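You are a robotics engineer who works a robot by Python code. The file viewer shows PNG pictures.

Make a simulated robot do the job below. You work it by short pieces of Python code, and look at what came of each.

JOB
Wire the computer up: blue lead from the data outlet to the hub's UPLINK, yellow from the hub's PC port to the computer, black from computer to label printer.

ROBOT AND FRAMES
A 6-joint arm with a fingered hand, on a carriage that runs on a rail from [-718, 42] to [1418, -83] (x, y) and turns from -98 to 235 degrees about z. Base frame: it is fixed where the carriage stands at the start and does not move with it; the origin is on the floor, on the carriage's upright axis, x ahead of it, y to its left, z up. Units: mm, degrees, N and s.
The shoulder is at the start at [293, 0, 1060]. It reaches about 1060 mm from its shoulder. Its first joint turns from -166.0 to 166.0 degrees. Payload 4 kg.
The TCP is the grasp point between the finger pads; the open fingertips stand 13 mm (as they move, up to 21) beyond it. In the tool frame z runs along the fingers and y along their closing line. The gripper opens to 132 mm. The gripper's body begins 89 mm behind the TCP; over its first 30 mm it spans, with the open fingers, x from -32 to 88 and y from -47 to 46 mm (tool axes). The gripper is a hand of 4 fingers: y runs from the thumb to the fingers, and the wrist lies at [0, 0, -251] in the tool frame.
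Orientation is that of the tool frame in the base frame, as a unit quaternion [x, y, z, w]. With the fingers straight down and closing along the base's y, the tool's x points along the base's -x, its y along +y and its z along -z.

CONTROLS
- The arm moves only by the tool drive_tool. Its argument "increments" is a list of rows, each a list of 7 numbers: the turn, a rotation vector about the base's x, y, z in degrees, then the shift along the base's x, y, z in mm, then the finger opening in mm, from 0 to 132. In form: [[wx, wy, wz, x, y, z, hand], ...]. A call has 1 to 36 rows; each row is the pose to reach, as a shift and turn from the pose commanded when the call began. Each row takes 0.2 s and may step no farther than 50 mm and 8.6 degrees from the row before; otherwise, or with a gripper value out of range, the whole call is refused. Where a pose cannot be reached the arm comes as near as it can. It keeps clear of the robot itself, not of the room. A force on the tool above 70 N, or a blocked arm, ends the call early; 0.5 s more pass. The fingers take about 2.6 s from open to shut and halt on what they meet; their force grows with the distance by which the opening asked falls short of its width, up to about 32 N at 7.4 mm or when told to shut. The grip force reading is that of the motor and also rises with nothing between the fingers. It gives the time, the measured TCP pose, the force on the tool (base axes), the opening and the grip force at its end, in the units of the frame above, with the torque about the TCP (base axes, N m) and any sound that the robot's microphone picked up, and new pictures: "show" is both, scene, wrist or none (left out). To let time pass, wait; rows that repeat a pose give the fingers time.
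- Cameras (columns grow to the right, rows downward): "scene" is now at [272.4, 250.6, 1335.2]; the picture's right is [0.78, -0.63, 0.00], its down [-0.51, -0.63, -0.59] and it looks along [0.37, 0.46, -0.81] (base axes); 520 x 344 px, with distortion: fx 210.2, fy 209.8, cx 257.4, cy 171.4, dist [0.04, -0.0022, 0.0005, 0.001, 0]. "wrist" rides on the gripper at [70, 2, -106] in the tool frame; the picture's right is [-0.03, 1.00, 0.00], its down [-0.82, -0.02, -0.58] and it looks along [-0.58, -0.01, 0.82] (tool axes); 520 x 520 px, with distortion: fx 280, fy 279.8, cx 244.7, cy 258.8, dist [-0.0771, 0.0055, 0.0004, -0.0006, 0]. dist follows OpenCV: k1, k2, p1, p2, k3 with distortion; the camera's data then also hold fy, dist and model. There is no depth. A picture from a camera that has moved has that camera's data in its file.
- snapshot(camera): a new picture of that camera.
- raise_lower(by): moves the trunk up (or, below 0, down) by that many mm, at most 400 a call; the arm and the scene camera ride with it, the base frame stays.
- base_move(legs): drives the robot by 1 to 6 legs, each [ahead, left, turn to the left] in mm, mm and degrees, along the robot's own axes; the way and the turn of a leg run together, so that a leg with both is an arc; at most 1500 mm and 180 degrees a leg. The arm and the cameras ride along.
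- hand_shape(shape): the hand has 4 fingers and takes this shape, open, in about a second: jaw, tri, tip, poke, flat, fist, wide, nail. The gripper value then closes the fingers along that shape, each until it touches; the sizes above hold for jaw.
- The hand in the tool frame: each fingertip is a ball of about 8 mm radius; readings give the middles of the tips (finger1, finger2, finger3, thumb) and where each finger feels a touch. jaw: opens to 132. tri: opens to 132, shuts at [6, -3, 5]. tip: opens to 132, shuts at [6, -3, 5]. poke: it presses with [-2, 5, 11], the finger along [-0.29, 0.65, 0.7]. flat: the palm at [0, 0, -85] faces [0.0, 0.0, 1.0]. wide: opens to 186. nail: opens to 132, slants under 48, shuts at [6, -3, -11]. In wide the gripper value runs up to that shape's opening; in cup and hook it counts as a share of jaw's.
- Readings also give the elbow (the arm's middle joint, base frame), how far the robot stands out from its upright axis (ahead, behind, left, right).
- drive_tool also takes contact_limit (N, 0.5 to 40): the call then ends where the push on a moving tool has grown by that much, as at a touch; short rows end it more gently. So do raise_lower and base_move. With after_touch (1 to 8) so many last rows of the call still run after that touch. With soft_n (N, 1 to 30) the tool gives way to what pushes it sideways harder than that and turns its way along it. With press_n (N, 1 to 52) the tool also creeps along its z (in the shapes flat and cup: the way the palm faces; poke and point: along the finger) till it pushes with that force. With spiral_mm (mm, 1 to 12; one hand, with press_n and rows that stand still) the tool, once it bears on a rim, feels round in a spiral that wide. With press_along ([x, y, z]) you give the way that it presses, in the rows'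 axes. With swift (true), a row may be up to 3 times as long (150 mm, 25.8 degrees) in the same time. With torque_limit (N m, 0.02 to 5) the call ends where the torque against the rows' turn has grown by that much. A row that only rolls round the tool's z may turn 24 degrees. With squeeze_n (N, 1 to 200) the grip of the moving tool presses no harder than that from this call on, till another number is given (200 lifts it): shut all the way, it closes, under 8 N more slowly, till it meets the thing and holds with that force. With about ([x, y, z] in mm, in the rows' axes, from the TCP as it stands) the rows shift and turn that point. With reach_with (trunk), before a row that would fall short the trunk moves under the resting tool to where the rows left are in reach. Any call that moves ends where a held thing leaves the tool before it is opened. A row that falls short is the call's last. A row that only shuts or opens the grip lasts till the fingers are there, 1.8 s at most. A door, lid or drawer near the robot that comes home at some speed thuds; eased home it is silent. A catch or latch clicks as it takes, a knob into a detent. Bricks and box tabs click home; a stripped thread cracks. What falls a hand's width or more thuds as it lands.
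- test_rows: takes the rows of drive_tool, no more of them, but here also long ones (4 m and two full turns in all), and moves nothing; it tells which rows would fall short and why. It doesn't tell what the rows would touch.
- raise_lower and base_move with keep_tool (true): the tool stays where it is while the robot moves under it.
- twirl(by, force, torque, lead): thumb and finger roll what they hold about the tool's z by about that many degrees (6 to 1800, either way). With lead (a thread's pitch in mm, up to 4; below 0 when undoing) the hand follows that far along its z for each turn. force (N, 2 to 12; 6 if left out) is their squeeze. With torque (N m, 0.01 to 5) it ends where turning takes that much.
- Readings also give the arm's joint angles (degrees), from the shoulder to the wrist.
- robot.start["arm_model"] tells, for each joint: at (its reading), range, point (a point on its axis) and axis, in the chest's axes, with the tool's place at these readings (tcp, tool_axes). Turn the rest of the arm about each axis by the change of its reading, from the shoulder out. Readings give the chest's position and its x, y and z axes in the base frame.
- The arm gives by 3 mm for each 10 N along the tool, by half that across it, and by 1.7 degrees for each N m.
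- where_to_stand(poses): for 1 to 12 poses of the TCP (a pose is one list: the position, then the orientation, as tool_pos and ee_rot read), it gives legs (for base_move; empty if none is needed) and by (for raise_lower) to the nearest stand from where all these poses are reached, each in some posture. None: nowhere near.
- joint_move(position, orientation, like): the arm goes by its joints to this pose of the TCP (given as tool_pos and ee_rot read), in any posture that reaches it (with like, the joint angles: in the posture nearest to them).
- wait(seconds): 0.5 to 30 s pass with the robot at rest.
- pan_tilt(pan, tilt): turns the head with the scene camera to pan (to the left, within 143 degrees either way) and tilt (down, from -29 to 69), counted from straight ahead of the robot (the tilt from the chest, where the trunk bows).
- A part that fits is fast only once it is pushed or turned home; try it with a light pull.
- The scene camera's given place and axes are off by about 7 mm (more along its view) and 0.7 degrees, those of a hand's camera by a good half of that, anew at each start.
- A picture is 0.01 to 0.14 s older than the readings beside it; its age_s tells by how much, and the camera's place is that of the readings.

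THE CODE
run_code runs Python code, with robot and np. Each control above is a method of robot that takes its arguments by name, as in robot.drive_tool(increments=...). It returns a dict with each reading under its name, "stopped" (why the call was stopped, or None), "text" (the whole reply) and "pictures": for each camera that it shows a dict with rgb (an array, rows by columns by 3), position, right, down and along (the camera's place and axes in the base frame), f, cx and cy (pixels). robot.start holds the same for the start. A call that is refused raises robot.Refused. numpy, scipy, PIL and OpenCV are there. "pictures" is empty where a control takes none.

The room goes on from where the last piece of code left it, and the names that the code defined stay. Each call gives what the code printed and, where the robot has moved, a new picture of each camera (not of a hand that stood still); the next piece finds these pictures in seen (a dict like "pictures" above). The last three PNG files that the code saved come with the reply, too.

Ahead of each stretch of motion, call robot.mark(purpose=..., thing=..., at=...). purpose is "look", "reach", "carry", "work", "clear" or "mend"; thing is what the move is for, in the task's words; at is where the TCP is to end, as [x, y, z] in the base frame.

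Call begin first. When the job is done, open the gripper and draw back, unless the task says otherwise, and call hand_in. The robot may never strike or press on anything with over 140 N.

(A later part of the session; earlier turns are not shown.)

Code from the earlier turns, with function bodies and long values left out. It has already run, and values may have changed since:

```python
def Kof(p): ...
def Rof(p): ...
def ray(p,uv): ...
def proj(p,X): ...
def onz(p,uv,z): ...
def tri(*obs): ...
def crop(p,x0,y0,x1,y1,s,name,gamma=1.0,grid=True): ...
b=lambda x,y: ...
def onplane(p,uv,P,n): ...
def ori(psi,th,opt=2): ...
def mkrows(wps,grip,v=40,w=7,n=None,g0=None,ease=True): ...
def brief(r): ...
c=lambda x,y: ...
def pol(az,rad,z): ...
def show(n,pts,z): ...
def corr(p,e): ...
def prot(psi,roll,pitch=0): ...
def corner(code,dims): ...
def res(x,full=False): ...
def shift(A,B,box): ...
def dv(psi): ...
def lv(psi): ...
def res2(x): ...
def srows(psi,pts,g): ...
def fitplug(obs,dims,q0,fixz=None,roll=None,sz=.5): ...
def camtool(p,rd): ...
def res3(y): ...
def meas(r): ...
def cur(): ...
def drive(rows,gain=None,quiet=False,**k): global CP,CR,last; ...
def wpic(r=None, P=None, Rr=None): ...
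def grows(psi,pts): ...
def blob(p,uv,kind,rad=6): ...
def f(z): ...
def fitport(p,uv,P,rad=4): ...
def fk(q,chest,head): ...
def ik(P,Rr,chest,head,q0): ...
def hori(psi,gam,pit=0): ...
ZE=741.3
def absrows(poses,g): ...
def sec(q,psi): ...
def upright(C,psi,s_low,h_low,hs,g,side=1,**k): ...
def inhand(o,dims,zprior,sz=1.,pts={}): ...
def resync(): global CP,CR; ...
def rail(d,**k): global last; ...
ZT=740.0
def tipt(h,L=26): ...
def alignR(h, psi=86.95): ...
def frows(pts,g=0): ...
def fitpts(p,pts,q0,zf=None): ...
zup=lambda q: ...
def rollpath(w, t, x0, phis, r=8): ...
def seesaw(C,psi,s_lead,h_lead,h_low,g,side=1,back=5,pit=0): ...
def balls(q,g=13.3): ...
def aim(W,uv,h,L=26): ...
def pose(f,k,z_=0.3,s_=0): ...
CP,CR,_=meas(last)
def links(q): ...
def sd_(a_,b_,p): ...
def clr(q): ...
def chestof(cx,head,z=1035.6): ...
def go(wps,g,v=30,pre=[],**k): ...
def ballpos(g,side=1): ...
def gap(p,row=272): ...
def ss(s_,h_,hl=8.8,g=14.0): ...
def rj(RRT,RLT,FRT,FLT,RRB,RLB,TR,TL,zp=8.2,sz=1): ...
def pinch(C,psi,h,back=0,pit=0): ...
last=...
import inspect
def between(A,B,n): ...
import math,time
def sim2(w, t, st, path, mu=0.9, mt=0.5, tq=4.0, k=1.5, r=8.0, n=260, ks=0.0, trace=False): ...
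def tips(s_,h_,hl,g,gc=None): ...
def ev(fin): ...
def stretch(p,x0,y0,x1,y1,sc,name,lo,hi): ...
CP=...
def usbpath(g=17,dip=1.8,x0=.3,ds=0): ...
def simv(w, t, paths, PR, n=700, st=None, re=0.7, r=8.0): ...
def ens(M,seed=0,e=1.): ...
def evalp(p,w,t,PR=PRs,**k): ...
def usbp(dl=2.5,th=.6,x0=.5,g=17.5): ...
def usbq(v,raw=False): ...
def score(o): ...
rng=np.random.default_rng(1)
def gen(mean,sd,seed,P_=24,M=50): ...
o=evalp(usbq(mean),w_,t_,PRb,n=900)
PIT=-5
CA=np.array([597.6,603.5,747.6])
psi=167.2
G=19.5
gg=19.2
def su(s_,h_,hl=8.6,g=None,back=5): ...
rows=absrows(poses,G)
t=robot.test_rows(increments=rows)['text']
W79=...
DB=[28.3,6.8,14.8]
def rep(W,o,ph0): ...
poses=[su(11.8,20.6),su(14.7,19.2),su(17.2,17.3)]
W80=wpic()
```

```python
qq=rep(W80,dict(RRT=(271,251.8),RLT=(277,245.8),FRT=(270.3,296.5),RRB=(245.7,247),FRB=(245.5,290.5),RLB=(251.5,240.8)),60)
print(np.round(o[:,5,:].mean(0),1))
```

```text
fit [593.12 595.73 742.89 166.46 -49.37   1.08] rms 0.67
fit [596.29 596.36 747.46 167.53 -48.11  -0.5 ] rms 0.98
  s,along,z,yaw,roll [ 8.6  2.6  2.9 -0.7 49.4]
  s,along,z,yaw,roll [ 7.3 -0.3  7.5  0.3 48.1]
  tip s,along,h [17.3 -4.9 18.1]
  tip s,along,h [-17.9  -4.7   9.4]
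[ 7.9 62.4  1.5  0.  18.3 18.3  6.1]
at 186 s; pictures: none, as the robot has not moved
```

```python
def ens2(M,seed):
    g_=np.random.default_rng(seed);u_=lambda a,b:g_.uniform(a,b,M)
    return dict(mu=u_(.7,1.2),mt=u_(.7,1.1),tq=u_(.5,10),k=u_(1.5,2.8),es=u_(-.4,.4),eh=u_(-.4,.4),eg=u_(-.7,.7)),u_(47,58)
def rest(v,raw=False):
    L=[(17.6,19.7,11,19.2,19.2),(17.2,17.4,8.6,19.2,19.2)]
    for i in range(4): L.append((v[2*i],max(8.2,v[2*i+1]),min(8.6,max(8.2,v[2*i+1])),19.2,19.2))
    L+=[(v[8],8.4,8.2,19.2,v[10]),(v[9],7.6,7.6,19.2,v[10]),(v[9],7.4,7.4,19.2,5)]
    return L if raw else [tips(*l) for l in L]
def st0(ph):
    p_=np.radians(ph);bx,bz=17.4,19.3   # plug placed so that it touches the tip and the table
    zc=3.4*np.sin(p_)+7.4*np.cos(p_)-.28;xs=[]
    for a_,z_ in zip(p_,zc):
        X=np.linspace(3,12,400);ex,ez=bx-X,bz-z_;lu=ex*np.cos(a_)-ez*np.sin(a_);lw=ex*np.sin(a_)+ez*np.cos(a_)
        d=np.hypot(lu-np.clip(lu,-2.7,2.7),lw-np.clip(lw,-6.7,6.7));xs.append(X[np.argmin(abs(d-8.7))])
    return np.array(xs),zc,ph
def gen2(mean,sd,seed,P_=24,M=48):
    PRe,ph=ens2(M,seed);V_=mean+sd*rng.standard_normal((P_,len(mean)));V_[0]=mean;s0=[np.tile(x,P_) for x in st0(ph)]
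    paths=np.repeat(np.array([rest(v) for v in V_]),M,0);PRa={k:np.tile(x,P_) for k,x in PRe.items()};PRa['tq']=PRa['tq']
    sc=score(simv(6.8,14.8,paths,PRa,n=500,st=s0)).reshape(P_,M).mean(1);e_=V_[np.argsort(-sc)[:6]]
    print(np.round([sc[0],sc.max()],2),np.round(e_.mean(0),1));return .3*mean+.7*e_.mean(0),.6*sd+.4*e_.std(0)*1.1
m2=np.array([19,15.8,20.6,13.6,22,11.4,22.7,9.6,26,28,13]);s2=np.array([.5,.5,.7,.5,.8,.6,1,.6,1,1,.8])
for it in range(8): m2,s2=gen2(m2,s2,it)
PRb,ph=ens2(200,77);o2=evalp(rest(m2),6.8,14.8,PRb,n=700,st=st0(ph));print(score(o2).mean());print(np.round(rest(m2,True),1))
for nm,i in dict(x=0,phi=1,NL=2,NR=3,bx=4,bz=5).items(): print(nm,np.round(np.percentile(o2[:,:,i],[5,50,95],axis=0),1).tolist())
```

```text
[0. 0.] [19.3 15.7 20.8 13.7 21.9 11.4 23.2  9.5 26.1 28.3 12.7]
[-0. -0.] [19.  15.7 21.3 13.9 22.3 11.3 23.7  9.6 27.  28.7 12.2]
[-0.  0.] [19.3 15.9 21.6 14.1 22.6 10.5 23.5 10.1 27.  28.9 12.1]
[0. 0.] [19.5 16.  21.8 14.1 22.4 10.7 23.1  9.9 26.3 28.5 11.9]
[0. 0.] [19.6 15.9 21.7 13.9 22.5 10.7 22.6 10.2 26.9 28.9 12. ]
[-0. -0.] [19.6 16.  21.5 14.  23.  10.9 23.4  9.8 27.  28.6 12.3]
[0. 0.] [19.5 16.4 21.8 14.1 23.  10.8 23.6 10.  26.4 28.6 12.7]
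[-0.  0.] [19.6 16.2 21.9 14.2 23.5 10.6 23.4  9.6 26.7 28.5 12.7]
0.0
[[17.6 19.7 11.  19.2 19.2]
 [17.2 17.4  8.6 19.2 19.2]
 [19.6 16.2  8.6 19.2 19.2]
 [21.9 14.1  8.6 19.2 19.2]
 [23.3 10.7  8.6 19.2 19.2]
 [23.4  9.7  8.6 19.2 19.2]
 [26.6  8.4  8.2 19.2 12.7]
 [28.6  7.6  7.6 19.2 12.7]
 [28.6  7.4  7.4 19.2  5. ]]
x [[5.3, 4.2, 3.4, 3.1, 2.8, 5.5, 7.5, 7.4], [7.6, 7.5, 5.9, 4.9, 4.2, 8.5, 9.9, 10.1], [8.2, 9.2, 10.6, 10.0, 9.6, 9.5, 10.9, 11.0]]
phi [[2674.2, 2551.2, 2418.2, 2286.1, 2144.5, 2041.7, 1903.6, 1777.4], [2920.7, 2921.4, 2835.7, 2770.8, 2763.9, 2714.0, 2678.9, 2679.9], [3277.9, 3287.5, 3298.2, 3314.5, 3319.6, 3325.3, 3327.7, 3327.4]]
NL [[0.0, 0.0, 0.0, 0.0, 0.0, 0.0, 0.0, 0.0], [0.7, 0.0, 0.0, 0.0, 0.0, 0.4, 0.0, 3.3], [3.9, 3.6, 3.8, 1.7, 1.6, 2.5, 1.7, 8.9]]
NR [[0.0, 0.0, 0.0, 0.0, 0.0, 0.0, 0.0, 0.0], [0.0, 0.0, 0.0, 0.0, 0.0, 0.3, 0.5, 2.5], [0.0, 0.0, 0.0, 0.0, 0.0, 1.8, 2.4, 9.9]]
bx [[16.9, 19.3, 21.5, 23.0, 23.1, 23.1, 25.0, 21.3], [17.4, 19.7, 22.0, 23.4, 23.5, 23.6, 25.5, 23.3], [17.9, 20.3, 22.8, 24.1, 24.0, 24.3, 26.1, 25.4]]
bz [[17.2, 16.0, 13.8, 10.4, 9.4, 8.1, 7.9, 7.7], [17.8, 16.4, 14.3, 10.8, 9.9, 8.5, 7.9, 7.9], [19.1, 17.8, 15.7, 11.4, 10.5, 9.5, 8.0, 8.0]]
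at 186 s; pictures: none, as the robot has not moved
```

```python
_st0=st0
def st0(ph):
    a,b,c=_st0(ph);return a,b,np.radians(c)
m2=np.array([19,15.8,20.6,13.6,22,11.4,22.7,9.6,26,28,13]);s2=np.array([.5,.5,.7,.5,.8,.6,1,.6,1,1,.8])
for it in range(10): m2,s2=gen2(m2,s2,it)
PRb,ph=ens2(200,77);o2=evalp(rest(m2),6.8,14.8,PRb,n=700,st=st0(ph));print(score(o2).mean());print(np.round(rest(m2,True),1))
for nm,i in dict(x=0,phi=1,NL=2,NR=3,bx=4,bz=5).items(): print(nm,np.round(np.percentile(o2[:,:,i],[5,50,95],axis=0),1).tolist())
```

```text
[0.53 0.58] [19.1 15.6 20.5 13.9 22.  11.4 22.4  9.8 25.5 28.  12.5]
[0.71 0.76] [18.9 15.7 20.5 13.8 22.2 11.1 22.1 10.2 25.5 27.8 12.3]
[0.71 0.71] [18.9 15.8 20.8 13.6 22.3 11.3 21.8 10.1 25.3 28.1 11.9]
[0.72 0.72] [19.1 15.4 21.  13.8 22.2 11.2 22.1  9.9 25.1 28.1 11.8]
[0.59 0.61] [19.3 15.5 21.  13.8 22.3 11.1 22.   9.9 25.  28.2 11.8]
[0.7  0.72] [19.2 15.8 20.9 13.9 22.2 10.9 22.  10.2 25.  28.2 11.9]
[0.58 0.58] [19.2 15.6 20.9 13.9 22.  11.  22.  10.1 24.8 28.6 12. ]
[0.7 0.7] [19.2 15.5 20.9 14.1 22.3 11.  22.1 10.2 24.7 28.6 12. ]
[0.7 0.7] [19.2 15.7 21.  14.  22.3 11.3 21.8 10.1 24.4 28.7 12.1]
[0.71 0.71] [19.2 15.4 20.8 14.  22.4 11.2 21.9 10.1 24.5 28.8 12.1]
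0.4947979897771084
[[17.6 19.7 11.  19.2 19.2]
 [17.2 17.4  8.6 19.2 19.2]
 [19.2 15.5  8.6 19.2 19.2]
 [20.8 14.   8.6 19.2 19.2]
 [22.4 11.2  8.6 19.2 19.2]
 [21.9 10.1  8.6 19.2 19.2]
 [24.5  8.4  8.2 19.2 12. ]
 [28.8  7.6  7.6 19.2 12. ]
 [28.8  7.4  7.4 19.2  5. ]]
x [[5.6, 5.6, 5.6, 5.6, 5.5, 5.5, 6.8, 9.2], [6.6, 7.6, 8.2, 8.3, 7.5, 6.6, 10.0, 10.4], [7.7, 8.5, 9.1, 9.6, 8.4, 7.7, 11.0, 11.1]]
phi [[0.0, 0.0, 0.0, 0.0, 0.0, 0.0, 0.4, 0.5], [34.5, 44.1, 51.9, 64.9, 70.7, 78.2, 81.6, 81.2], [56.9, 67.2, 77.2, 87.8, 90.0, 90.4, 90.5, 90.5]]
NL [[0.0, 0.0, 0.0, 0.0, 0.0, 0.0, 0.0, 0.0], [1.5, 1.6, 0.8, 0.3, 0.3, 1.2, 0.4, 5.6], [2.8, 3.2, 3.0, 2.7, 1.7, 3.7, 1.3, 8.2]]
NR [[0.0, 0.0, 0.0, 0.0, 0.0, 0.0, 0.2, 0.9], [0.0, 0.0, 0.0, 0.0, 0.0, 0.0, 1.9, 6.8], [0.0, 0.0, 0.0, 0.0, 0.0, 2.1, 3.2, 10.1]]
bx [[17.0, 19.0, 20.6, 22.1, 21.7, 20.8, 25.0, 21.6], [17.5, 19.6, 21.2, 22.6, 22.2, 21.3, 25.4, 24.5], [17.9, 20.1, 21.7, 23.4, 22.6, 22.0, 26.0, 25.4]]
bz [[17.2, 15.3, 13.8, 11.0, 9.9, 8.1, 7.9, 7.8], [18.1, 16.1, 14.4, 11.5, 10.3, 8.6, 7.9, 7.9], [18.6, 16.8, 15.2, 12.2, 10.8, 9.8, 8.0, 8.0]]
at 186 s; pictures: none, as the robot has not moved
```

```python
poses=[su(19.2,15.7),su(20.9,13.7),su(22.2,11.5,8.4)]
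drive(absrows(poses,G))
W81=wpic();crop(W81,190,200,310,320,7,'a.png',0.6)
```

```text
resid [ 1.09  1.29 -0.06] [0.21 0.15 0.16]
stopped None | time 187.2 | tool_pos [619.6, 596.6, 757.7] | ee_rot [0.992, -0.108, 0.037, 0.046] | wrist_force [0.0, 1.3, 2.3] | wrist_torque [0.07, 0.03, 0.0] | finger_gap 20.0 | finger_force 0.1 | fingertips [[17.9, 16.9, 5.5], [-17.8, 16.2, 5.0], [-18.1, -16.3, 5.0], [18.1, -17.8, 4.7]] | joint angles [-60.9, 31.3, 0.0, 117.8, -5.9, 36.7, -161.3] | 
  > touch: [-, -, [-23.0, -16.6, 14.1], -]
  > joints allow a turn about the tool's z of: [330.0, -10.0]
CP [618.98 595.18 757.76]
at 187 s; pictures: scene, wrist, a.png
```

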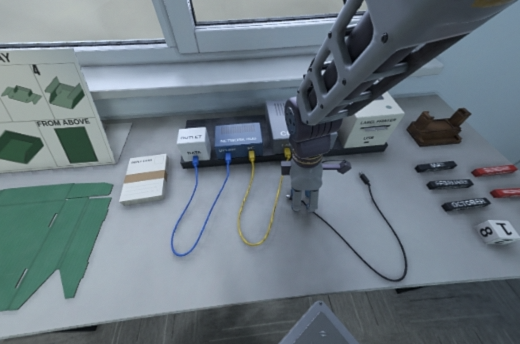

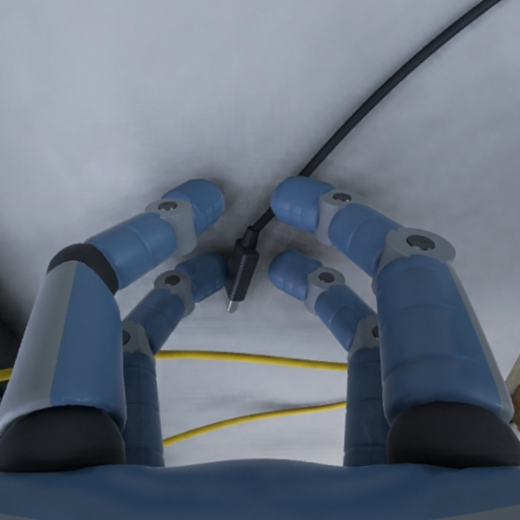

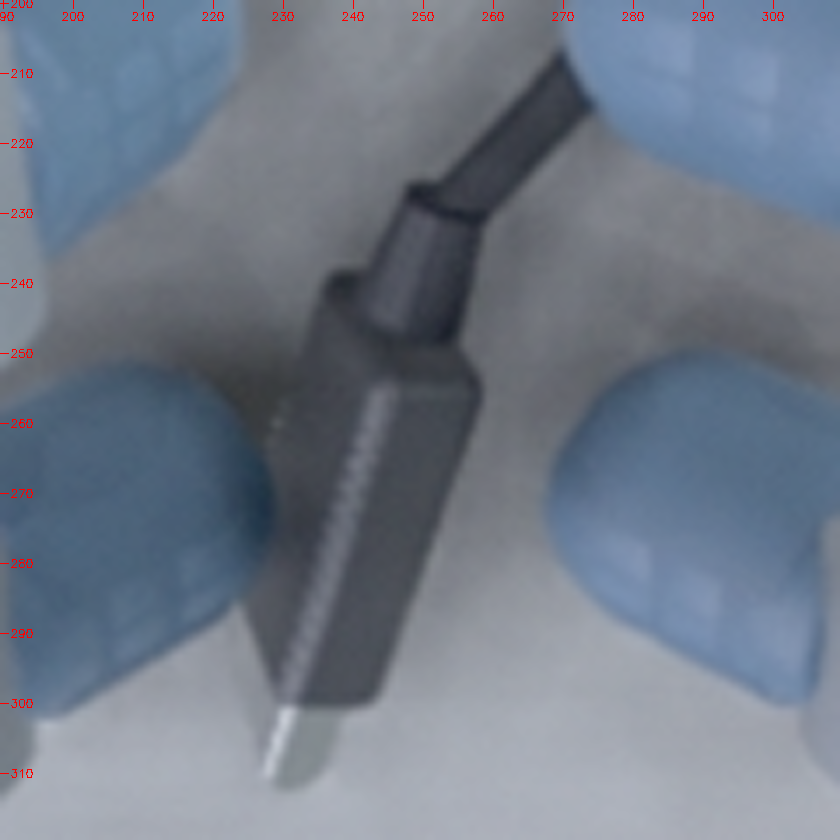

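```python
qq=rep(W81,dict(RRT=(243,254.5),RLT=(258.5,254.8),FRT=(228.8,300.3),FLT=(243.3,300),RRB=(235.5,238.5)),5)
print(last['text'])
```

```text
fit [601.93 604.16 747.27 151.57 -12.16  -2.81] rms 1.0
fit [602.36 604.14 748.17 151.38 -12.03  -1.4 ] rms 1.13
  s,along,z,yaw,roll [ -1.6  -4.1   7.3 -15.6  12.2]
  s,along,z,yaw,roll [ -1.7  -4.5   8.2 -15.8  12. ]
  tip s,along,h [20.1 -5.4 11.4]
  tip s,along,h [-12.3  -5.1   8.6]
time: 187.2
tool_pos: [619.6, 596.6, 757.7]
ee_rot: [0.992, -0.108, 0.037, 0.046]
wrist_force: [0.0, 1.3, 2.3]
wrist_torque: [0.07, 0.03, 0.0]
finger_gap: 20.0
finger_force: 0.1
shape: tip
fingertips: [[17.9, 16.9, 5.5], [-17.8, 16.2, 5.0], [-18.1, -16.3, 5.0], [18.1, -17.8, 4.7]]
touch: [-, -, [-23.0, -16.6, 14.1], -]
joint angles: [-60.9, 31.3, 0.0, 117.8, -5.9, 36.7, -161.3]
elbow: [607.0, 394.3, 1308.7]
joints allow a turn about the tool's z of: [330.0, -10.0]
trunk travel left (down, up): [-281.0, 348.0]
robot x, y, heading: [336.2, -18.1, 30.1]
stands out: [1122.0, 1120.0, 858.0, 902.0]
chest position: [613.4, 139.4, 968.0]
chest axes: [[0.8636, 0.5042, 0.0], [-0.5042, 0.8636, 0.0001], [0.0, -0.0001, 1.0]]
head pan, tilt: [50.8, 53.8]
at 187 s; pictures: none, as the robot has not moved
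```

```python
src=inspect.getsource(simv).replace('def simv','def simw')
src=src.replace("    gam=np.arctan2","    hx=np.zeros(M);hz=np.zeros(M)\n    gam=np.arctan2")
src=src.replace("gx=k*(c[[0,2]]-Bx);gz=k*(c[[1,3]]-Bz)+kc*np.maximum(0,r-Bz)","gx=k*(c[[0,2]]+hx-Bx);gz=k*(c[[1,3]]+hz-Bz);hx+=a*(-6.6*hx-gx.sum(0));hz+=a*(-3.3*hz-gz.sum(0));gz=gz+kc*np.maximum(0,r-Bz)")
exec(src)
def ens3(M,seed):
    g_=np.random.default_rng(seed);u_=lambda a,b:g_.uniform(a,b,M)
    return dict(mu=u_(.5,1.0),mt=u_(.25,.9),tq=u_(.5,7),k=u_(2,7),es=u_(-.8,.8),eh=u_(-.6,.6),eg=u_(-.6,.6))
w_,t_=6.8,14.9
SS=[0,4,8,11.5,14.5]
def usb3(v,raw=False):
    g=v[0];s0=v[1]
    L=[(s0,24,11.6,g,g),(s0,v[2],8.2,g,g),(s0+3.8,v[2]+.3,8.2,g,g),(s0+7.6,v[3],8.2,g,g)]
    for i in range(5):
        h_=max(v[5+2*i],7.2);L.append((v[4+2*i],h_,min(v[14],h_),g,g))
    L+=[(v[15],7.4,7.4,g,g),(v[15],7.3,7.3,g,5)]
    return L if raw else [tips(*l) for l in L]
def gen3(mean,sd,seed,P_=26,M=56):
    PRe=ens3(M,seed);V_=mean+sd*rng.standard_normal((P_,len(mean)));V_[0]=mean
    paths=np.repeat(np.array([usb3(v) for v in V_]),M,0);PRa={k:np.tile(x,P_) for k,x in PRe.items()}
    sc=score(simw(w_,t_,paths,PRa,n=550)).reshape(P_,M).mean(1);e_=V_[np.argsort(-sc)[:6]]
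    print(np.round([sc[0],sc.max()],2),np.round(e_.mean(0),1).tolist());return .3*mean+.7*e_.mean(0),np.maximum(.6*sd+.4*e_.std(0)*1.1,.25)
m3=np.array([12.5,.8,20.6,20.8, 12,20.2, 15.3,18.6, 18.3,16.3, 21,13.3, 23.5,10.2, 8,26.]);s3=np.array([1,.7,.4,.4,.5,.5,.6,.5,.7,.6,.8,.7,.9,.7,.5,1])
t0=time.time()
for it in range(14):
    m3,s3=gen3(m3,s3,it)
    if time.time()-t0>55:break
```

```text
[0.71 0.72] [12.6, 0.6, 20.4, 20.8, 12.3, 20.0, 15.3, 18.6, 18.5, 16.1, 21.1, 13.1, 23.0, 9.9, 7.7, 25.7]
[0.75 0.83] [12.7, 0.6, 20.5, 20.6, 12.2, 20.2, 15.3, 18.7, 18.0, 16.1, 20.6, 13.0, 22.9, 10.1, 7.9, 25.6]
[0.77 0.78] [12.6, 0.3, 20.4, 20.6, 12.6, 20.2, 15.1, 18.8, 17.7, 16.3, 20.4, 12.8, 22.6, 10.2, 8.0, 25.7]
[0.82 0.86] [12.6, 0.3, 20.4, 20.5, 12.3, 20.3, 15.1, 18.8, 17.8, 15.9, 20.4, 12.8, 21.9, 9.8, 7.7, 25.4]
[0.85 0.89] [12.7, 0.1, 20.6, 20.6, 12.5, 20.3, 15.2, 18.7, 18.0, 15.9, 20.4, 12.7, 21.8, 10.1, 7.8, 24.9]
[0.83 0.86] [12.7, -0.1, 20.5, 20.5, 12.5, 20.3, 15.3, 18.8, 17.9, 15.8, 20.1, 12.9, 22.1, 9.7, 7.9, 25.5]
[0.87 0.88] [12.7, -0.2, 20.8, 20.4, 12.5, 20.5, 15.4, 18.8, 17.8, 15.9, 20.4, 12.5, 21.8, 9.8, 7.9, 25.5]
[0.88 0.9 ] [12.7, -0.3, 20.7, 20.6, 12.7, 20.5, 15.3, 18.8, 18.1, 16.1, 20.4, 12.8, 22.0, 9.9, 7.5, 25.7]
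[0.9  0.93] [12.8, -0.1, 20.5, 20.6, 12.6, 20.4, 15.4, 18.7, 17.9, 16.1, 20.3, 12.6, 22.0, 9.8, 7.5, 25.8]
[0.87 0.92] [12.8, -0.3, 20.4, 20.4, 12.6, 20.5, 15.5, 18.6, 18.1, 16.1, 20.4, 12.8, 21.6, 9.9, 7.5, 25.9]
[0.87 0.89] [12.7, -0.2, 20.5, 20.3, 12.7, 20.4, 15.5, 18.5, 17.9, 16.1, 20.5, 12.8, 21.8, 9.9, 7.4, 25.3]
[0.92 0.94] [12.9, -0.4, 20.5, 20.2, 12.7, 20.4, 15.5, 18.5, 17.9, 15.9, 20.4, 12.5, 21.7, 9.8, 7.5, 25.3]
[0.89 0.92] [12.8, -0.3, 20.4, 20.1, 12.6, 20.5, 15.5, 18.5, 18.0, 16.0, 20.3, 12.7, 21.8, 9.8, 7.5, 25.3]
[0.86 0.89] [12.9, -0.3, 20.6, 19.9, 12.5, 20.6, 15.4, 18.5, 17.9, 15.9, 20.3, 12.7, 21.6, 9.9, 7.5, 25.5]
at 187 s; pictures: none, as the robot has not moved
```

```python
print(np.round(usb3(m3,True),1))
CA=np.array([602.2,604.6,747.6]);G=14.;gg=12.8
def sv(ps,s_,h_,hl,g,back=5): return seesaw(CA,ps,s_,h_,hl,g,1,back,PIT)
poses=[sv(165,20.5,17,11.5,17,2),sv(161,16,23.5,15,16,3),sv(157,9,28,17,14,4),sv(154,3,29,17.3,13,5),sv(153,.5,28.5,16.5,12.8,5)]
robot.mark(purpose='mend',thing='black lead, computer plug: it sprang back upright',at=[float(v) for v in poses[-1][0]])
rows=absrows(poses,[19.5,G,G,G,G]);t=robot.test_rows(increments=rows)['text'];print(t[:80])
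if t.startswith('every'):
    drive(rows)
    W82=wpic();crop(W82,190,200,310,320,7,'a.png',0.6);print(gap(W82))
```

```text
[[-0.3 24.  11.6 12.9 12.9]
 [-0.3 20.5  8.2 12.9 12.9]
 [ 3.5 20.8  8.2 12.9 12.9]
 [ 7.3 20.   8.2 12.9 12.9]
 [12.5 20.6  7.5 12.9 12.9]
 [15.4 18.5  7.5 12.9 12.9]
 [17.9 15.9  7.5 12.9 12.9]
 [20.3 12.7  7.5 12.9 12.9]
 [21.7  9.9  7.5 12.9 12.9]
 [25.4  7.4  7.4 12.9 12.9]
 [25.4  7.3  7.3 12.9  5. ]]
every row is in reach
fingertips at the last pose, as now bent (base frame): [[6
resid [-0.27 -0.25 -0.41] [-0.04 -0.16  0.32]
stopped None | time 188.6 | tool_pos [629.2, 608.3, 769.1] | ee_rot [0.953, -0.217, -0.005, 0.212] | wrist_force [-0.1, 0.1, 0.6] | wrist_torque [0.0, 0.02, -0.03] | finger_gap 13.5 | finger_force 0.0 | fingertips [[18.0, 15.0, 5.2], [-18.1, 13.4, 4.8], [-18.2, -15.5, 5.1], [17.7, -14.5, 5.4]] | joint angles [-55.5, 40.2, 0.0, 100.9, 4.7, 63.1, -161.6] | 
  > joints allow a turn about the tool's z of: [330.0, -10.0]
CP [629.28 608.26 769.68]
[46, 46, 46, 47, 47, 47, 46, 46, 45, 45, 43, 40, 34, 25, 18, 15, 14, 13, 13, 13, 13, 12, 11, 11, 9, 9, 9, 9, 9, 9, 9, 9, 10, 12, 14, 16, 16, 14, 15, 22, 32, 42, 48, 50, 52, 53, 54, 54, 54, 54, 54, 53, 53, 52, 52, 51]
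at 189 s; pictures: scene, wrist, a.png
```

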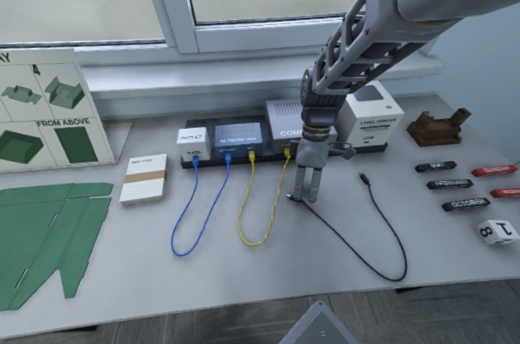

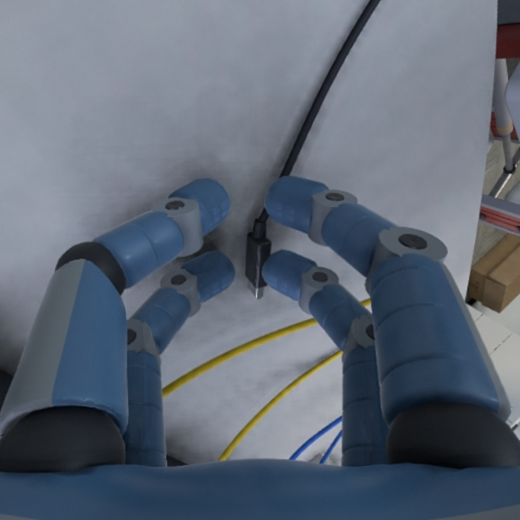

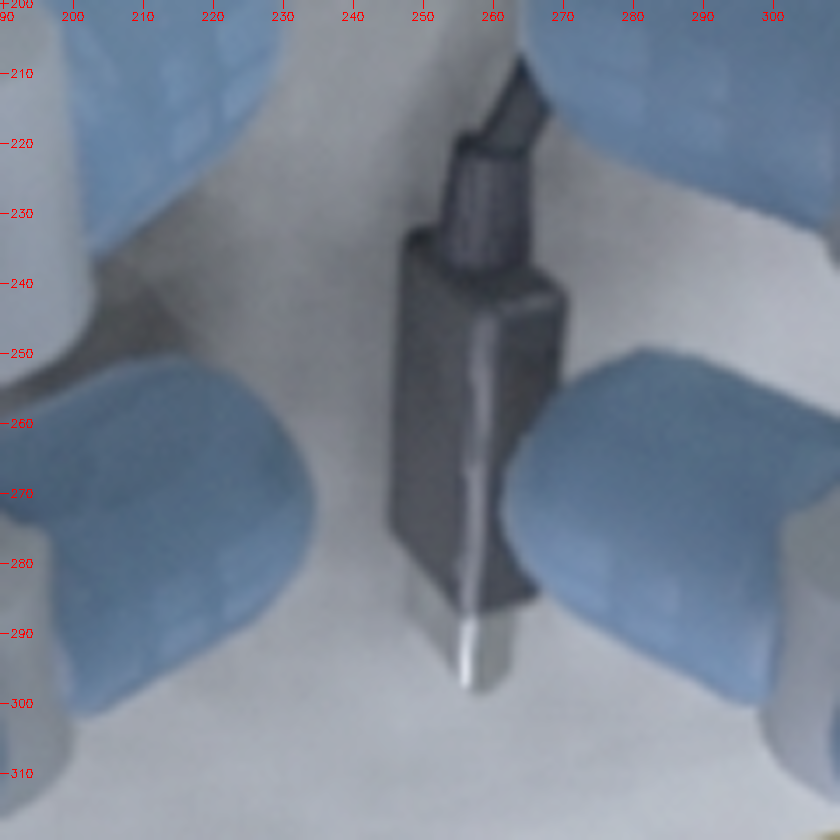

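```python
oA=dict(RRT=(258,244),RLT=(270.8,241.3),FRT=(255.5,287.5),RRB=(247,232.5),FRB=(245,275))
qA=fitplug([(W82,oA)],DB,[602,604,747,152,0,0],ZT+8.1,0,sz=.3)
CA=qA[:3].copy();psi=qA[3];gg=12.5;balls(qA,gg)
poses=[su(-.3,24.4,12),su(-.3,20.9,8.7),su(3.5,21.1,8.7),su(7.3,20.7,8.7),su(10.2,20.8,8.4),su(12.5,20.6,8.1)]
robot.mark(purpose='work',thing='black lead, computer plug: roll it flat',at=[float(v) for v in poses[-1][0]])
rows=absrows(poses,G);t=robot.test_rows(increments=rows)['text'];print(t[:80])
if t.startswith('every') and abs(psi-152)<4 and np.linalg.norm(CA[:2]-[602.2,604.6])<3.5:
    drive(rows)
    W83=wpic();crop(W83,190,200,310,320,7,'a.png',0.6)
```

```text
fit [603.64 605.96 748.03 149.9    0.76  -0.72] rms 0.65
ball s,h,along [ 2.11 28.32 -4.45]
ball s,h,along [-24.53  16.45  -2.98]
every row is in reach
fingertips at the last pose, as now bent (base frame): [[6
resid [ 1.56 -0.33 -0.12] [0.23 0.1  0.07]
stopped None | time 190.3 | tool_pos [626.3, 596.6, 761.5] | ee_rot [0.944, -0.243, -0.017, 0.221] | wrist_force [-1.6, 0.2, 3.7] | wrist_torque [0.0, 0.14, -0.03] | finger_gap 13.5 | finger_force 0.1 | fingertips [[18.0, 15.0, 5.2], [-17.8, 14.3, 6.4], [-18.2, -15.5, 5.1], [17.7, -14.5, 5.4]] | joint angles [-55.0, 40.5, 0.0, 102.6, 6.8, 62.1, -160.5] | 
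  > touch: [-, [-19.3, 9.8, 7.9], -, -]
  > joints allow a turn about the tool's z of: [330.0, -10.0]
CP [625.24 597.62 761.54]
at 190 s; pictures: scene, wrist, a.png
```

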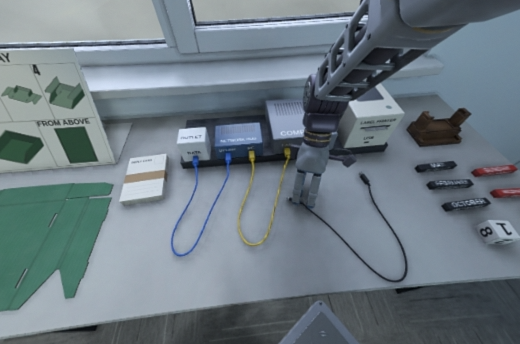

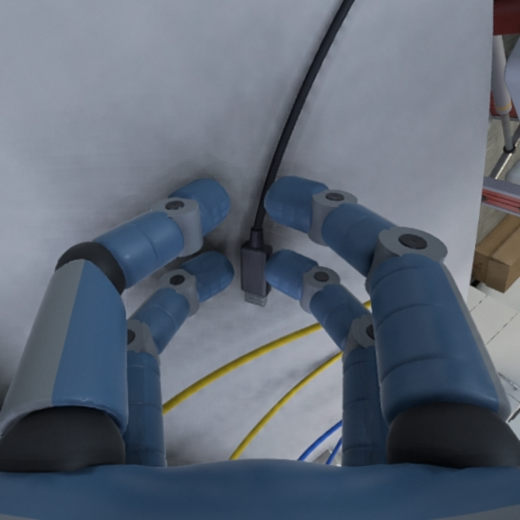

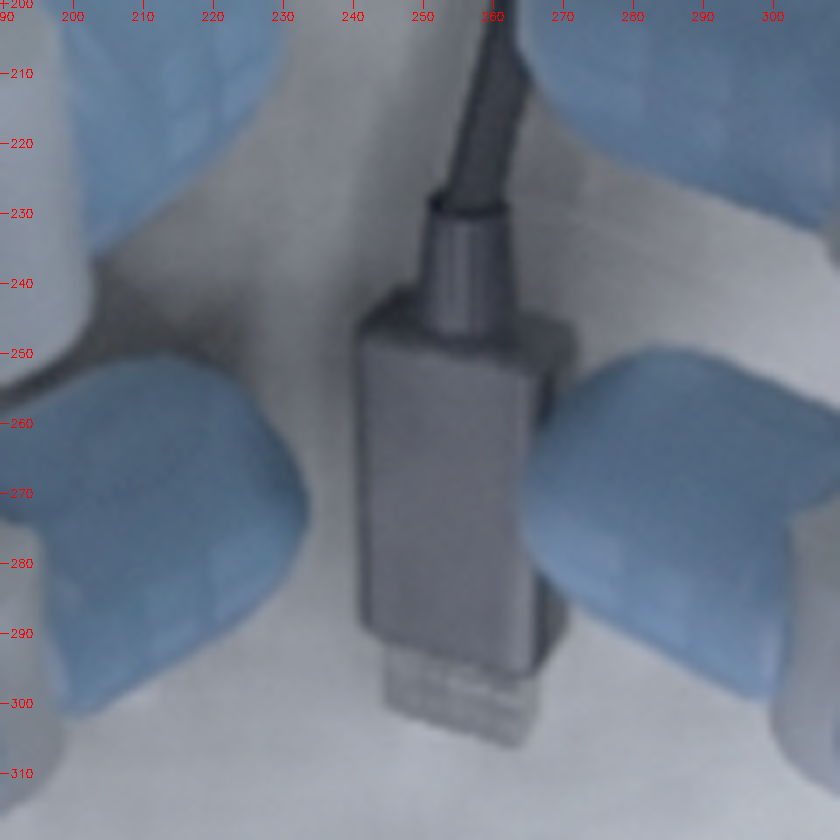

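```python
qq=rep(W83,dict(RRT=(265.5,252.8),RLT=(272,246.5),FRT=(265.8,296.8),FLT=(271.3,289),RRB=(240.3,247),FRB=(241,290),RLB=(247,240.5)),40)
print(last['text'])
```

```text
fit [599.6  600.42 746.6  151.31 -36.34  -1.79] rms 0.77
fit [600.88 600.56 748.13 151.39 -35.89  -1.37] rms 0.91
  s,along,z,yaw,roll [ 6.8  0.7  6.6  1.4 36.3]
  s,along,z,yaw,roll [ 6.1 -0.3  8.1  1.5 35.9]
  tip s,along,h [12.7 -5.7 19.2]
  tip s,along,h [-14.8  -5.2   7.6]
time: 190.3
tool_pos: [626.3, 596.6, 761.5]
ee_rot: [0.944, -0.243, -0.017, 0.221]
wrist_force: [-1.6, 0.2, 3.7]
wrist_torque: [0.0, 0.14, -0.03]
finger_gap: 13.5
finger_force: 0.1
shape: tip
fingertips: [[18.0, 15.0, 5.2], [-17.8, 14.3, 6.4], [-18.2, -15.5, 5.1], [17.7, -14.5, 5.4]]
touch: [-, [-19.3, 9.8, 7.9], -, -]
joint angles: [-55.0, 40.5, 0.0, 102.6, 6.8, 62.1, -160.5]
elbow: [638.6, 440.3, 1265.0]
joints allow a turn about the tool's z of: [330.0, -10.0]
trunk travel left (down, up): [-281.0, 348.0]
robot x, y, heading: [336.2, -18.1, 30.1]
stands out: [1122.0, 1120.0, 858.0, 902.0]
chest position: [613.4, 139.4, 968.0]
chest axes: [[0.8636, 0.5042, 0.0001], [-0.5042, 0.8636, 0.0001], [0.0, -0.0001, 1.0]]
head pan, tilt: [50.8, 53.8]
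at 190 s; pictures: none, as the robot has not moved
```

```python
def ens4(M,seed):
    g_=np.random.default_rng(seed);u_=lambda a,b:g_.uniform(a,b,M)
    return dict(mu=u_(.4,.9),mt=u_(.3,1.),tq=u_(.5,12),k=u_(2,7),es=u_(-1.5,1.),eh=u_(-.6,.8),eg=u_(-.8,.4))
done=[tips(s_,h_-.4,hl-.4,12.5) for s_,h_,hl in[(-.3,24.4,12),(-.3,20.9,8.7),(3.5,21.1,8.7),(7.3,20.7,8.7),(10.2,20.8,8.4),(12.5,20.6,8.1)]]
PRc=ens4(2500,5);oc=evalp(done,w_,t_,PRc,n=700)
f_=oc[:,-1];print(np.round(np.percentile(f_,[10,30,50,70,90],axis=0),1))
ok=(abs(f_[:,1]-36.5)<2.5)&(f_[:,2]>2)&(f_[:,2]<5.5);print(ok.sum())
for k in PRc: print(k,np.round(np.percentile(PRc[k][ok],[10,50,90]),2))
print(np.round(np.percentile(f_[ok],[10,50,90],axis=0),1))
```

```text
[[ 3.6 28.2  0.3  0.  11.6 20.5  6.6]
 [ 6.4 48.4  2.4  0.  12.  20.8  6.7]
 [ 6.5 49.   3.2  0.  12.5 21.   6.8]
 [ 6.5 49.6  4.   0.  13.  21.2  6.9]
 [ 6.6 50.6  5.2  0.  13.4 21.5  7.4]]
17
mu [0.4  0.41 0.44]
mt [0.4  0.58 0.95]
tq [2.55 4.9  6.41]
k [3.29 4.75 6.34]
es [-0.59 -0.03  0.58]
eh [-0.57 -0.35 -0.19]
eg [-0.69 -0.49  0.32]
[[ 4.6 34.1  2.4  0.  12.1 20.3  7.4]
 [ 4.8 35.8  2.6  0.  12.6 20.5  7.5]
 [ 5.1 37.7  3.3  0.  13.2 20.8  7.5]]
at 190 s; pictures: none, as the robot has not moved
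```

```python
src2=src.replace('def simw','def simx').replace("    hx=np.zeros(M);hz=np.zeros(M)\n","    hx=np.zeros(M);hz=np.zeros(M);tr=np.zeros((2,M));mr=PR['mr']\n")
src2=src2.replace("            dBx=a*(gx-fx)","            lr=mr*Nb;tr=np.minimum(lr,np.maximum(-lr,tr-150*(dp-(dg if mv else 0))));T+=tr.sum(0)\n            dBx=a*(gx-fx)")
exec(src2)
def ens5(M,seed):
    g_=np.random.default_rng(seed);u_=lambda a,b:g_.uniform(a,b,M)
    return dict(mu=u_(.35,1.1),mt=u_(.3,1.),tq=u_(.5,10),k=u_(2,7),es=u_(-1.5,1.),eh=u_(-.6,.8),eg=u_(-.8,.4),mr=u_(0,1)**2*8)
def evalx(p,w,t,PR,**k): return simx(w,t,np.repeat(np.array(p)[None],len(PR['mu']),0),PR,**k)
tr1=[tips(s_,h_-.4,hl-.4,19.2) for s_,h_,hl in[(1,23.8,11.8),(1,20.7,8.6),(4.4,21,8.6),(8.2,21.1,8.6),(11.8,20.6,8.6),(14.7,19.2,8.6),(17.2,17.3,8.6),(19.2,15.7,8.6),(20.9,13.7,8.6),(22.2,11.5,8.4)]]
t0=time.time();PRc=ens5(5000,5);oc=evalx(done,w_,t_,PRc,n=600);f_=oc[:,-1]
ok=(abs(f_[:,1]-37)<4)&(f_[:,2]>2)&(f_[:,2]<5.5);print(ok.sum(),time.time()-t0)
P1={k:v[ok] for k,v in PRc.items()}
for k in P1: print(k,np.round(np.percentile(P1[k],[10,50,90]),2))
o1=evalx(tr1,w_,t_,P1,n=600);print(np.round(np.percentile(o1[:,:,1],[10,30,50,70,90],axis=0)))
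print(np.round(np.percentile(f_[ok],[10,50,90],axis=0),1))
print(np.round(np.c_[P1['mu'],P1['mr'],P1['mt'],P1['tq'],o1[:,2,1],o1[:,5,1],o1[:,8,1]][:25],1))
```

```text
22 5.305518865585327
mu [0.5  0.74 0.99]
mt [0.33 0.5  0.69]
tq [0.7  1.88 7.7 ]
k [2.79 4.73 6.4 ]
es [-1.33 -0.89 -0.1 ]
eh [-0.58 -0.29  0.51]
eg [-0.55  0.04  0.32]
mr [1.68 4.   7.15]
[[-0.  9. 22. 31. 40. 47. 50. 50. 35.]
 [ 0. 10. 23. 32. 41. 49. 55. 61. 62.]
 [ 0. 10. 23. 33. 41. 49. 56. 63. 69.]
 [ 0. 11. 24. 38. 48. 57. 65. 73. 81.]
 [ 0. 12. 25. 39. 50. 61. 70. 82. 90.]]
[[ 4.6 33.6  2.1  0.  11.1 21.1  7.3]
 [ 5.8 34.8  2.6  0.  11.6 21.6  7.4]
 [ 7.6 39.1  3.5  0.  12.3 22.5  7.5]]
[[ 0.9  1.7  0.3  7.5 25.3 62.6 90. ]
 [ 0.7  3.4  0.3  0.7 26.5 51.1 43.9]
 [ 0.7  2.9  0.4  6.9 20.7 40.8 60. ]
 [ 0.9  6.5  0.6  2.5 23.3 58.7 89.5]
 [ 1.1  7.2  0.6  1.4 24.4 59.3 84.9]
 [ 0.6  3.7  0.6  0.6 22.1 47.8 72. ]
 [ 1.   4.2  0.5  9.7 24.  59.7 89.3]
 [ 0.9  7.4  0.7  1.  21.9 47.8 67.9]
 [ 0.7  5.   0.8  1.5 23.4 48.9 69.1]
 [ 0.7  4.1  0.6  3.3 23.4 48.4 68.6]
 [ 0.7  4.6  0.8  0.9 23.5 49.4 69.7]
 [ 1.   6.6  0.6  5.5 22.5 47.4 68. ]
 [ 0.4  0.   0.4  0.8 24.  53.5 34.3]
 [ 0.9  2.6  0.3  9.6 25.4 60.8 89.8]
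 [ 0.7  4.9  0.5  2.4 23.6 49.1 66.7]
 [ 1.   6.2  0.5  2.8 23.8 60.7 90.5]
 [ 1.   7.6  0.5  1.  25.3 53.  69.5]
 [ 0.4  0.1  0.3  1.6 23.  44.8  2. ]
 [ 0.6  2.9  0.4  1.8 23.5 49.1 29.4]
 [ 0.7  3.9  0.5  2.  22.8 48.3 56.2]
 [ 0.9  3.5  0.5  7.7 24.8 60.4 90.2]
 [ 0.5  1.7  0.6  0.5 23.3 49.3 60.2]]
at 190 s; pictures: none, as the robot has not moved
```

```python
t0=time.time();keep=[]
for sd_ in range(7):
    PRc=ens5(5000,50+sd_);f_=evalx(done,w_,t_,PRc,n=600)[:,-1]
    ok=(abs(f_[:,1]-37)<5)&(f_[:,2]>2)&(f_[:,2]<5.5);keep.append({k:v[ok] for k,v in PRc.items()})
P1={k:np.concatenate([x[k] for x in keep]) for k in PRc};o1=evalx(tr1,w_,t_,P1,n=600)
ok=(abs(o1[:,5,1]-50)<6);P2={k:v[ok] for k,v in P1.items()};print(len(ok),ok.sum(),time.time()-t0)
for k in P2: print(k,np.round(np.percentile(P2[k],[10,50,90]),2))
print((P2['mr']<1).sum())
def rest3(v,raw=False):
    L=[]
    for i in range(4):
        h_=max(v[1+2*i],7);L.append((v[2*i],h_,min(v[8+i//2],h_),12.5,12.5))
    L+=[(v[10],v[11],v[11],12.5,12.5),(v[10],v[11],v[11],12.5,5)]
    return L if raw else done+[tips(*l) for l in L]
r0=np.array([15.4,18.5,17.9,15.9,20.3,12.7,21.7,9.9,7.5,7.5,25.4,7.3])
o3=evalx(rest3(r0),w_,t_,P2,n=600);print(score(o3).mean());print(np.round(np.percentile(o3[:,4:,1],[10,30,50,70,90],axis=0)))
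```

```text
185 105 53.18557929992676
mu [0.39 0.49 0.84]
mt [0.4  0.62 0.92]
tq [0.75 2.08 4.44]
k [3.32 5.55 6.64]
es [-1.29 -0.86 -0.22]
eh [-0.58 -0.43 -0.03]
eg [-0.67 -0.15  0.3 ]
mr [0.06 1.37 5.79]
47
0.5600702276302217
[[32. 41. 50. 58. 67. 74. 74.]
 [33. 41. 51. 61. 70. 80. 78.]
 [34. 42. 52. 63. 73. 81. 80.]
 [35. 43. 53. 65. 74. 84. 83.]
 [37. 48. 58. 70. 90. 90. 90.]]
at 190 s; pictures: none, as the robot has not moved
```

```python
def gen4(mean,sd,seed,P_=28,M=40):
    ix=np.random.default_rng(seed).choice(len(P2['mu']),M,replace=False);PRe={k:v[ix] for k,v in P2.items()}
    V_=mean+sd*rng.standard_normal((P_,len(mean)));V_[0]=mean;V_[:,11]=np.clip(V_[:,11],6.5,9);V_[:,8:10]=np.clip(V_[:,8:10],6.5,12)
    paths=np.repeat(np.array([rest3(v) for v in V_]),M,0);PRa={k:np.tile(x,P_) for k,x in PRe.items()}
    sc=score(simx(w_,t_,paths,PRa,n=550)).reshape(P_,M).mean(1);e_=V_[np.argsort(-sc)[:6]]
    print(np.round([sc[0],sc.max()],2),np.round(e_.mean(0),1).tolist());return .3*mean+.7*e_.mean(0),np.maximum(.6*sd+.4*e_.std(0)*1.1,.3)
m4=r0.copy();s4=np.array([.6,.5,.8,.6,.9,.7,1.1,.8,.6,.6,1.3,.3]);t0=time.time()
for it in range(14):
    m4,s4=gen4(m4,s4,it)
    if time.time()-t0>55:break
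o3=evalx(rest3(m4),w_,t_,P2,n=600);print(score(o3).mean(),np.round(rest3(m4,True),1))
for nm,i in dict(x=0,phi=1,NL=2,NR=3,bx=4,bz=5).items(): print(nm,np.round(np.percentile(o3[:,4:,i],[5,50,95],axis=0),1).tolist())
```

```text
[0.57 0.6 ] [15.1, 18.5, 17.7, 16.1, 20.7, 12.8, 21.6, 10.1, 7.3, 7.3, 26.9, 7.4]
[0.55 0.67] [15.3, 18.5, 17.7, 15.9, 20.5, 12.3, 21.5, 9.3, 7.5, 7.5, 26.4, 7.0]
[0.62 0.66] [15.3, 18.5, 17.9, 16.0, 20.3, 12.2, 20.8, 9.1, 7.7, 7.7, 27.4, 7.1]
[0.66 0.71] [15.5, 18.0, 17.9, 15.9, 20.2, 11.8, 20.6, 8.8, 7.6, 7.9, 27.6, 6.7]
[0.71 0.75] [15.4, 18.3, 17.8, 15.3, 19.7, 12.0, 21.0, 9.0, 7.0, 7.5, 27.7, 6.8]
[0.71 0.73] [15.3, 18.2, 17.9, 14.9, 19.9, 12.0, 20.5, 8.9, 7.1, 7.5, 27.6, 6.5]
[0.7  0.74] [15.3, 18.1, 17.8, 14.2, 19.7, 12.0, 21.0, 8.8, 6.8, 7.8, 27.7, 6.6]
[0.72 0.74] [15.3, 18.2, 17.6, 13.5, 19.6, 12.0, 20.5, 8.4, 6.7, 7.8, 28.2, 6.7]
[0.71 0.73] [15.2, 18.2, 17.9, 13.6, 19.8, 12.1, 20.4, 8.5, 7.0, 8.1, 28.7, 6.6]
[0.73 0.75] [15.2, 18.1, 17.8, 13.2, 19.6, 12.2, 20.5, 8.5, 6.7, 7.8, 28.7, 6.5]
[0.71 0.73] [15.2, 18.0, 17.7, 13.1, 19.4, 12.3, 20.6, 8.6, 6.9, 7.7, 29.2, 6.6]
[0.73 0.75] [15.5, 18.0, 17.6, 12.9, 19.7, 12.1, 20.4, 8.3, 6.8, 7.8, 29.0, 6.6]
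[0.75 0.77] [15.7, 18.0, 17.6, 12.7, 19.6, 12.0, 20.0, 8.2, 6.8, 7.4, 29.5, 6.5]
[0.73 0.76] [15.4, 18.1, 17.6, 12.8, 19.6, 12.1, 19.6, 8.0, 6.9, 7.0, 29.6, 6.5]
0.7552723467469517 [[15.5 18.   6.9 12.5 12.5]
 [17.6 12.8  6.9 12.5 12.5]
 [19.6 12.1  7.2 12.5 12.5]
 [19.8  8.1  7.2 12.5 12.5]
 [29.5  6.5  6.5 12.5 12.5]
 [29.5  6.5  6.5 12.5  5. ]]
x [[4.4, 5.5, 3.1, 4.5, 4.4, 12.8, 12.9], [4.6, 5.7, 6.8, 7.2, 5.4, 13.5, 13.5], [7.5, 8.9, 9.9, 10.6, 8.3, 14.4, 14.4]]
phi [[32.2, 41.0, 53.6, 59.4, 68.8, 76.9, 76.7], [33.8, 42.7, 56.6, 64.8, 78.5, 83.8, 82.9], [39.4, 51.5, 67.8, 85.1, 90.8, 90.0, 90.0]]
NL [[2.0, 2.0, 0.6, 0.3, 1.7, 0.3, 9.4], [2.3, 2.6, 7.0, 3.1, 3.4, 0.9, 14.4], [3.7, 5.1, 9.1, 7.9, 8.9, 1.9, 16.0]]
NR [[0.0, 0.0, 0.0, 0.0, 0.0, 1.7, 10.7], [0.0, 0.0, 0.0, 0.0, 0.8, 3.2, 16.3], [0.0, 0.0, 0.6, 2.4, 1.9, 4.9, 18.7]]
bx [[11.1, 14.3, 16.7, 18.4, 19.1, 28.0, 26.6], [11.7, 14.9, 18.0, 19.5, 19.8, 28.5, 27.2], [12.5, 15.7, 18.8, 20.5, 21.4, 29.4, 28.3]]
bz [[20.8, 19.1, 13.3, 12.4, 8.6, 7.8, 7.8], [21.1, 19.4, 15.5, 13.4, 9.1, 7.8, 7.9], [22.3, 20.8, 17.4, 16.2, 12.0, 8.0, 8.0]]
at 190 s; pictures: none, as the robot has not moved
```

```python
poses=[su(15.3,18.4,7.7),su(17.6,15.3,7.6),su(19.5,12.4,7.7)]
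drive(absrows(poses,G))
W84=wpic();crop(W84,190,200,310,320,7,'a.png',0.6)
```

```text
resid [-1.46 -0.47  0.61] [ 0.25 -0.06  0.04]
stopped None | time 192.2 | tool_pos [619.1, 590.4, 757.7] | ee_rot [0.963, -0.255, 0.021, 0.087] | wrist_force [-0.5, -1.6, 2.3] | wrist_torque [0.02, 0.05, 0.02] | finger_gap 13.4 | finger_force 0.0 | fingertips [[18.0, 15.0, 5.2], [-17.9, 15.6, 5.7], [-18.2, -15.5, 5.1], [17.7, -14.5, 5.4]] | joint angles [-58.8, 32.9, 0.0, 114.9, 0.1, 42.6, -151.3] | 
  > touch: [-, [-18.5, 8.3, 7.1], [-21.5, -10.0, 9.9], -]
  > joints allow a turn about the tool's z of: [320.0, -20.0]
CP [620.71 591.07 757.97]
at 192 s; pictures: scene, wrist, a.png
```

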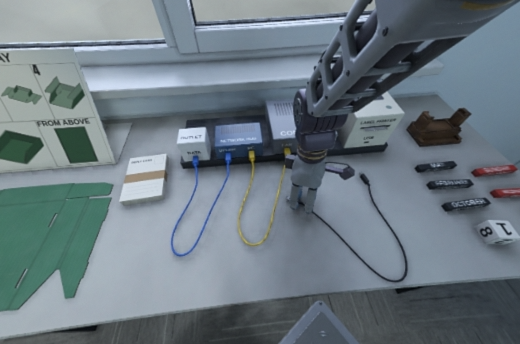

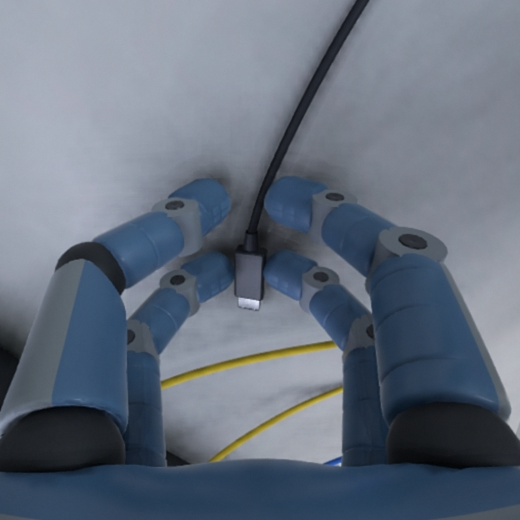

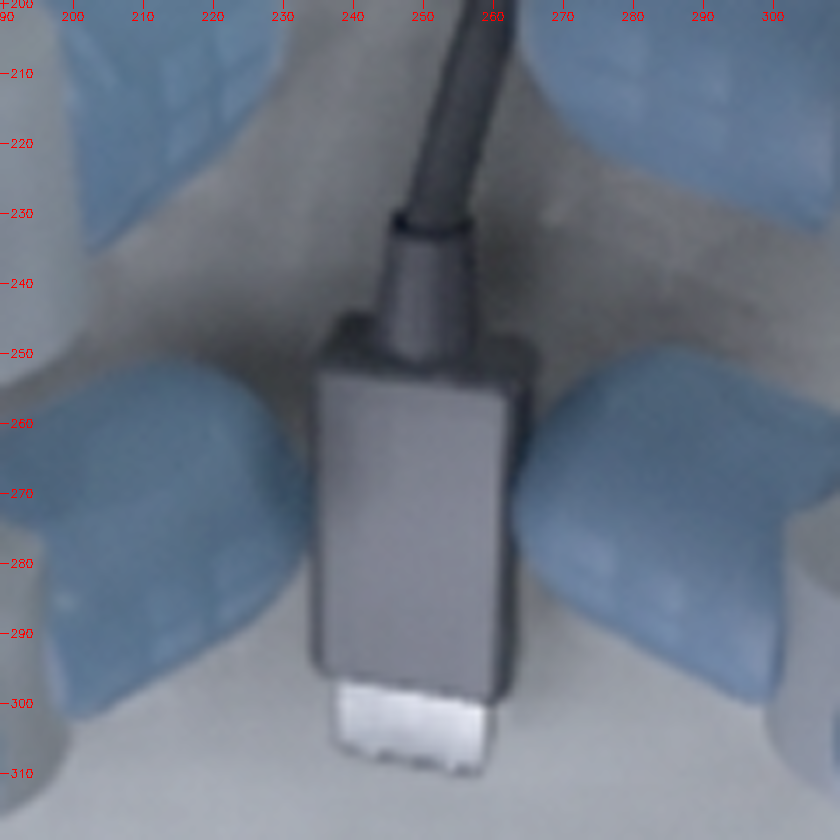

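```python
qq=rep(W84,dict(RRT=(262,255.8),RLT=(266.5,249),FRT=(260.3,300),FLT=(263.5,293),RRB=(234.3,252.3),FRB=(234,295.8),RLB=(239,244)),60)
print(last['text'])
```

```text
fit [599.25 601.48 743.65 148.13 -63.62  -1.87] rms 0.81
fit [600.95 601.02 746.33 148.22 -63.52  -1.74] rms 1.08
  s,along,z,yaw,roll [ 6.1  1.6  3.6 -1.8 63.6]
  s,along,z,yaw,roll [ 5.6 -0.2  6.3 -1.7 63.5]
  tip s,along,h [20.9 -4.9 12. ]
  tip s,along,h [-9.9 -4.5  7.6]
time: 192.2
tool_pos: [619.1, 590.4, 757.7]
ee_rot: [0.963, -0.255, 0.021, 0.087]
wrist_force: [-0.5, -1.6, 2.3]
wrist_torque: [0.02, 0.05, 0.02]
finger_gap: 13.4
finger_force: 0.0
shape: tip
fingertips: [[18.0, 15.0, 5.2], [-17.9, 15.6, 5.7], [-18.2, -15.5, 5.1], [17.7, -14.5, 5.4]]
touch: [-, [-18.5, 8.3, 7.1], [-21.5, -10.0, 9.9], -]
joint angles: [-58.8, 32.9, 0.0, 114.9, 0.1, 42.6, -151.3]
elbow: [618.8, 403.8, 1301.4]
joints allow a turn about the tool's z of: [320.0, -20.0]
trunk travel left (down, up): [-281.0, 348.0]
robot x, y, heading: [336.2, -18.1, 30.1]
stands out: [1122.0, 1120.0, 858.0, 902.0]
chest position: [613.4, 139.3, 968.0]
chest axes: [[0.8636, 0.5042, 0.0001], [-0.5042, 0.8636, 0.0001], [-0.0001, -0.0001, 1.0]]
head pan, tilt: [50.8, 53.8]
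at 192 s; pictures: none, as the robot has not moved
```

```python
poses=[su(20.6,10.2,7.7),su(22,8.3,7.7),su(24.3,7.5,7.5),su(26.5,7.4,7.4)]
drive(absrows(poses,G))
W85=wpic();crop(W85,190,200,310,320,7,'a.png',0.6)
```

```text
resid [0.23 1.4  2.34] [ 0.18  0.09 -0.05]
stopped None | time 193.4 | tool_pos [617.1, 585.6, 757.2] | ee_rot [0.965, -0.26, 0.041, 0.01] | wrist_force [1.9, 1.2, 5.5] | wrist_torque [0.17, 0.03, -0.09] | finger_gap 13.3 | finger_force 0.0 | fingertips [[18.0, 15.0, 5.2], [-18.0, 14.0, 4.9], [-18.1, -16.8, 6.5], [17.7, -14.5, 5.4]] | joint angles [-61.7, 29.3, 0.0, 122.2, -8.1, 31.3, -140.8] | 
  > touch: [-, [-18.4, 8.0, 6.6], [-22.6, -15.0, 13.8], -]
  > joints allow a turn about the tool's z of: [310.0, -30.0]
CP [617.19 584.73 755.84]
at 193 s; pictures: scene, wrist, a.png
```

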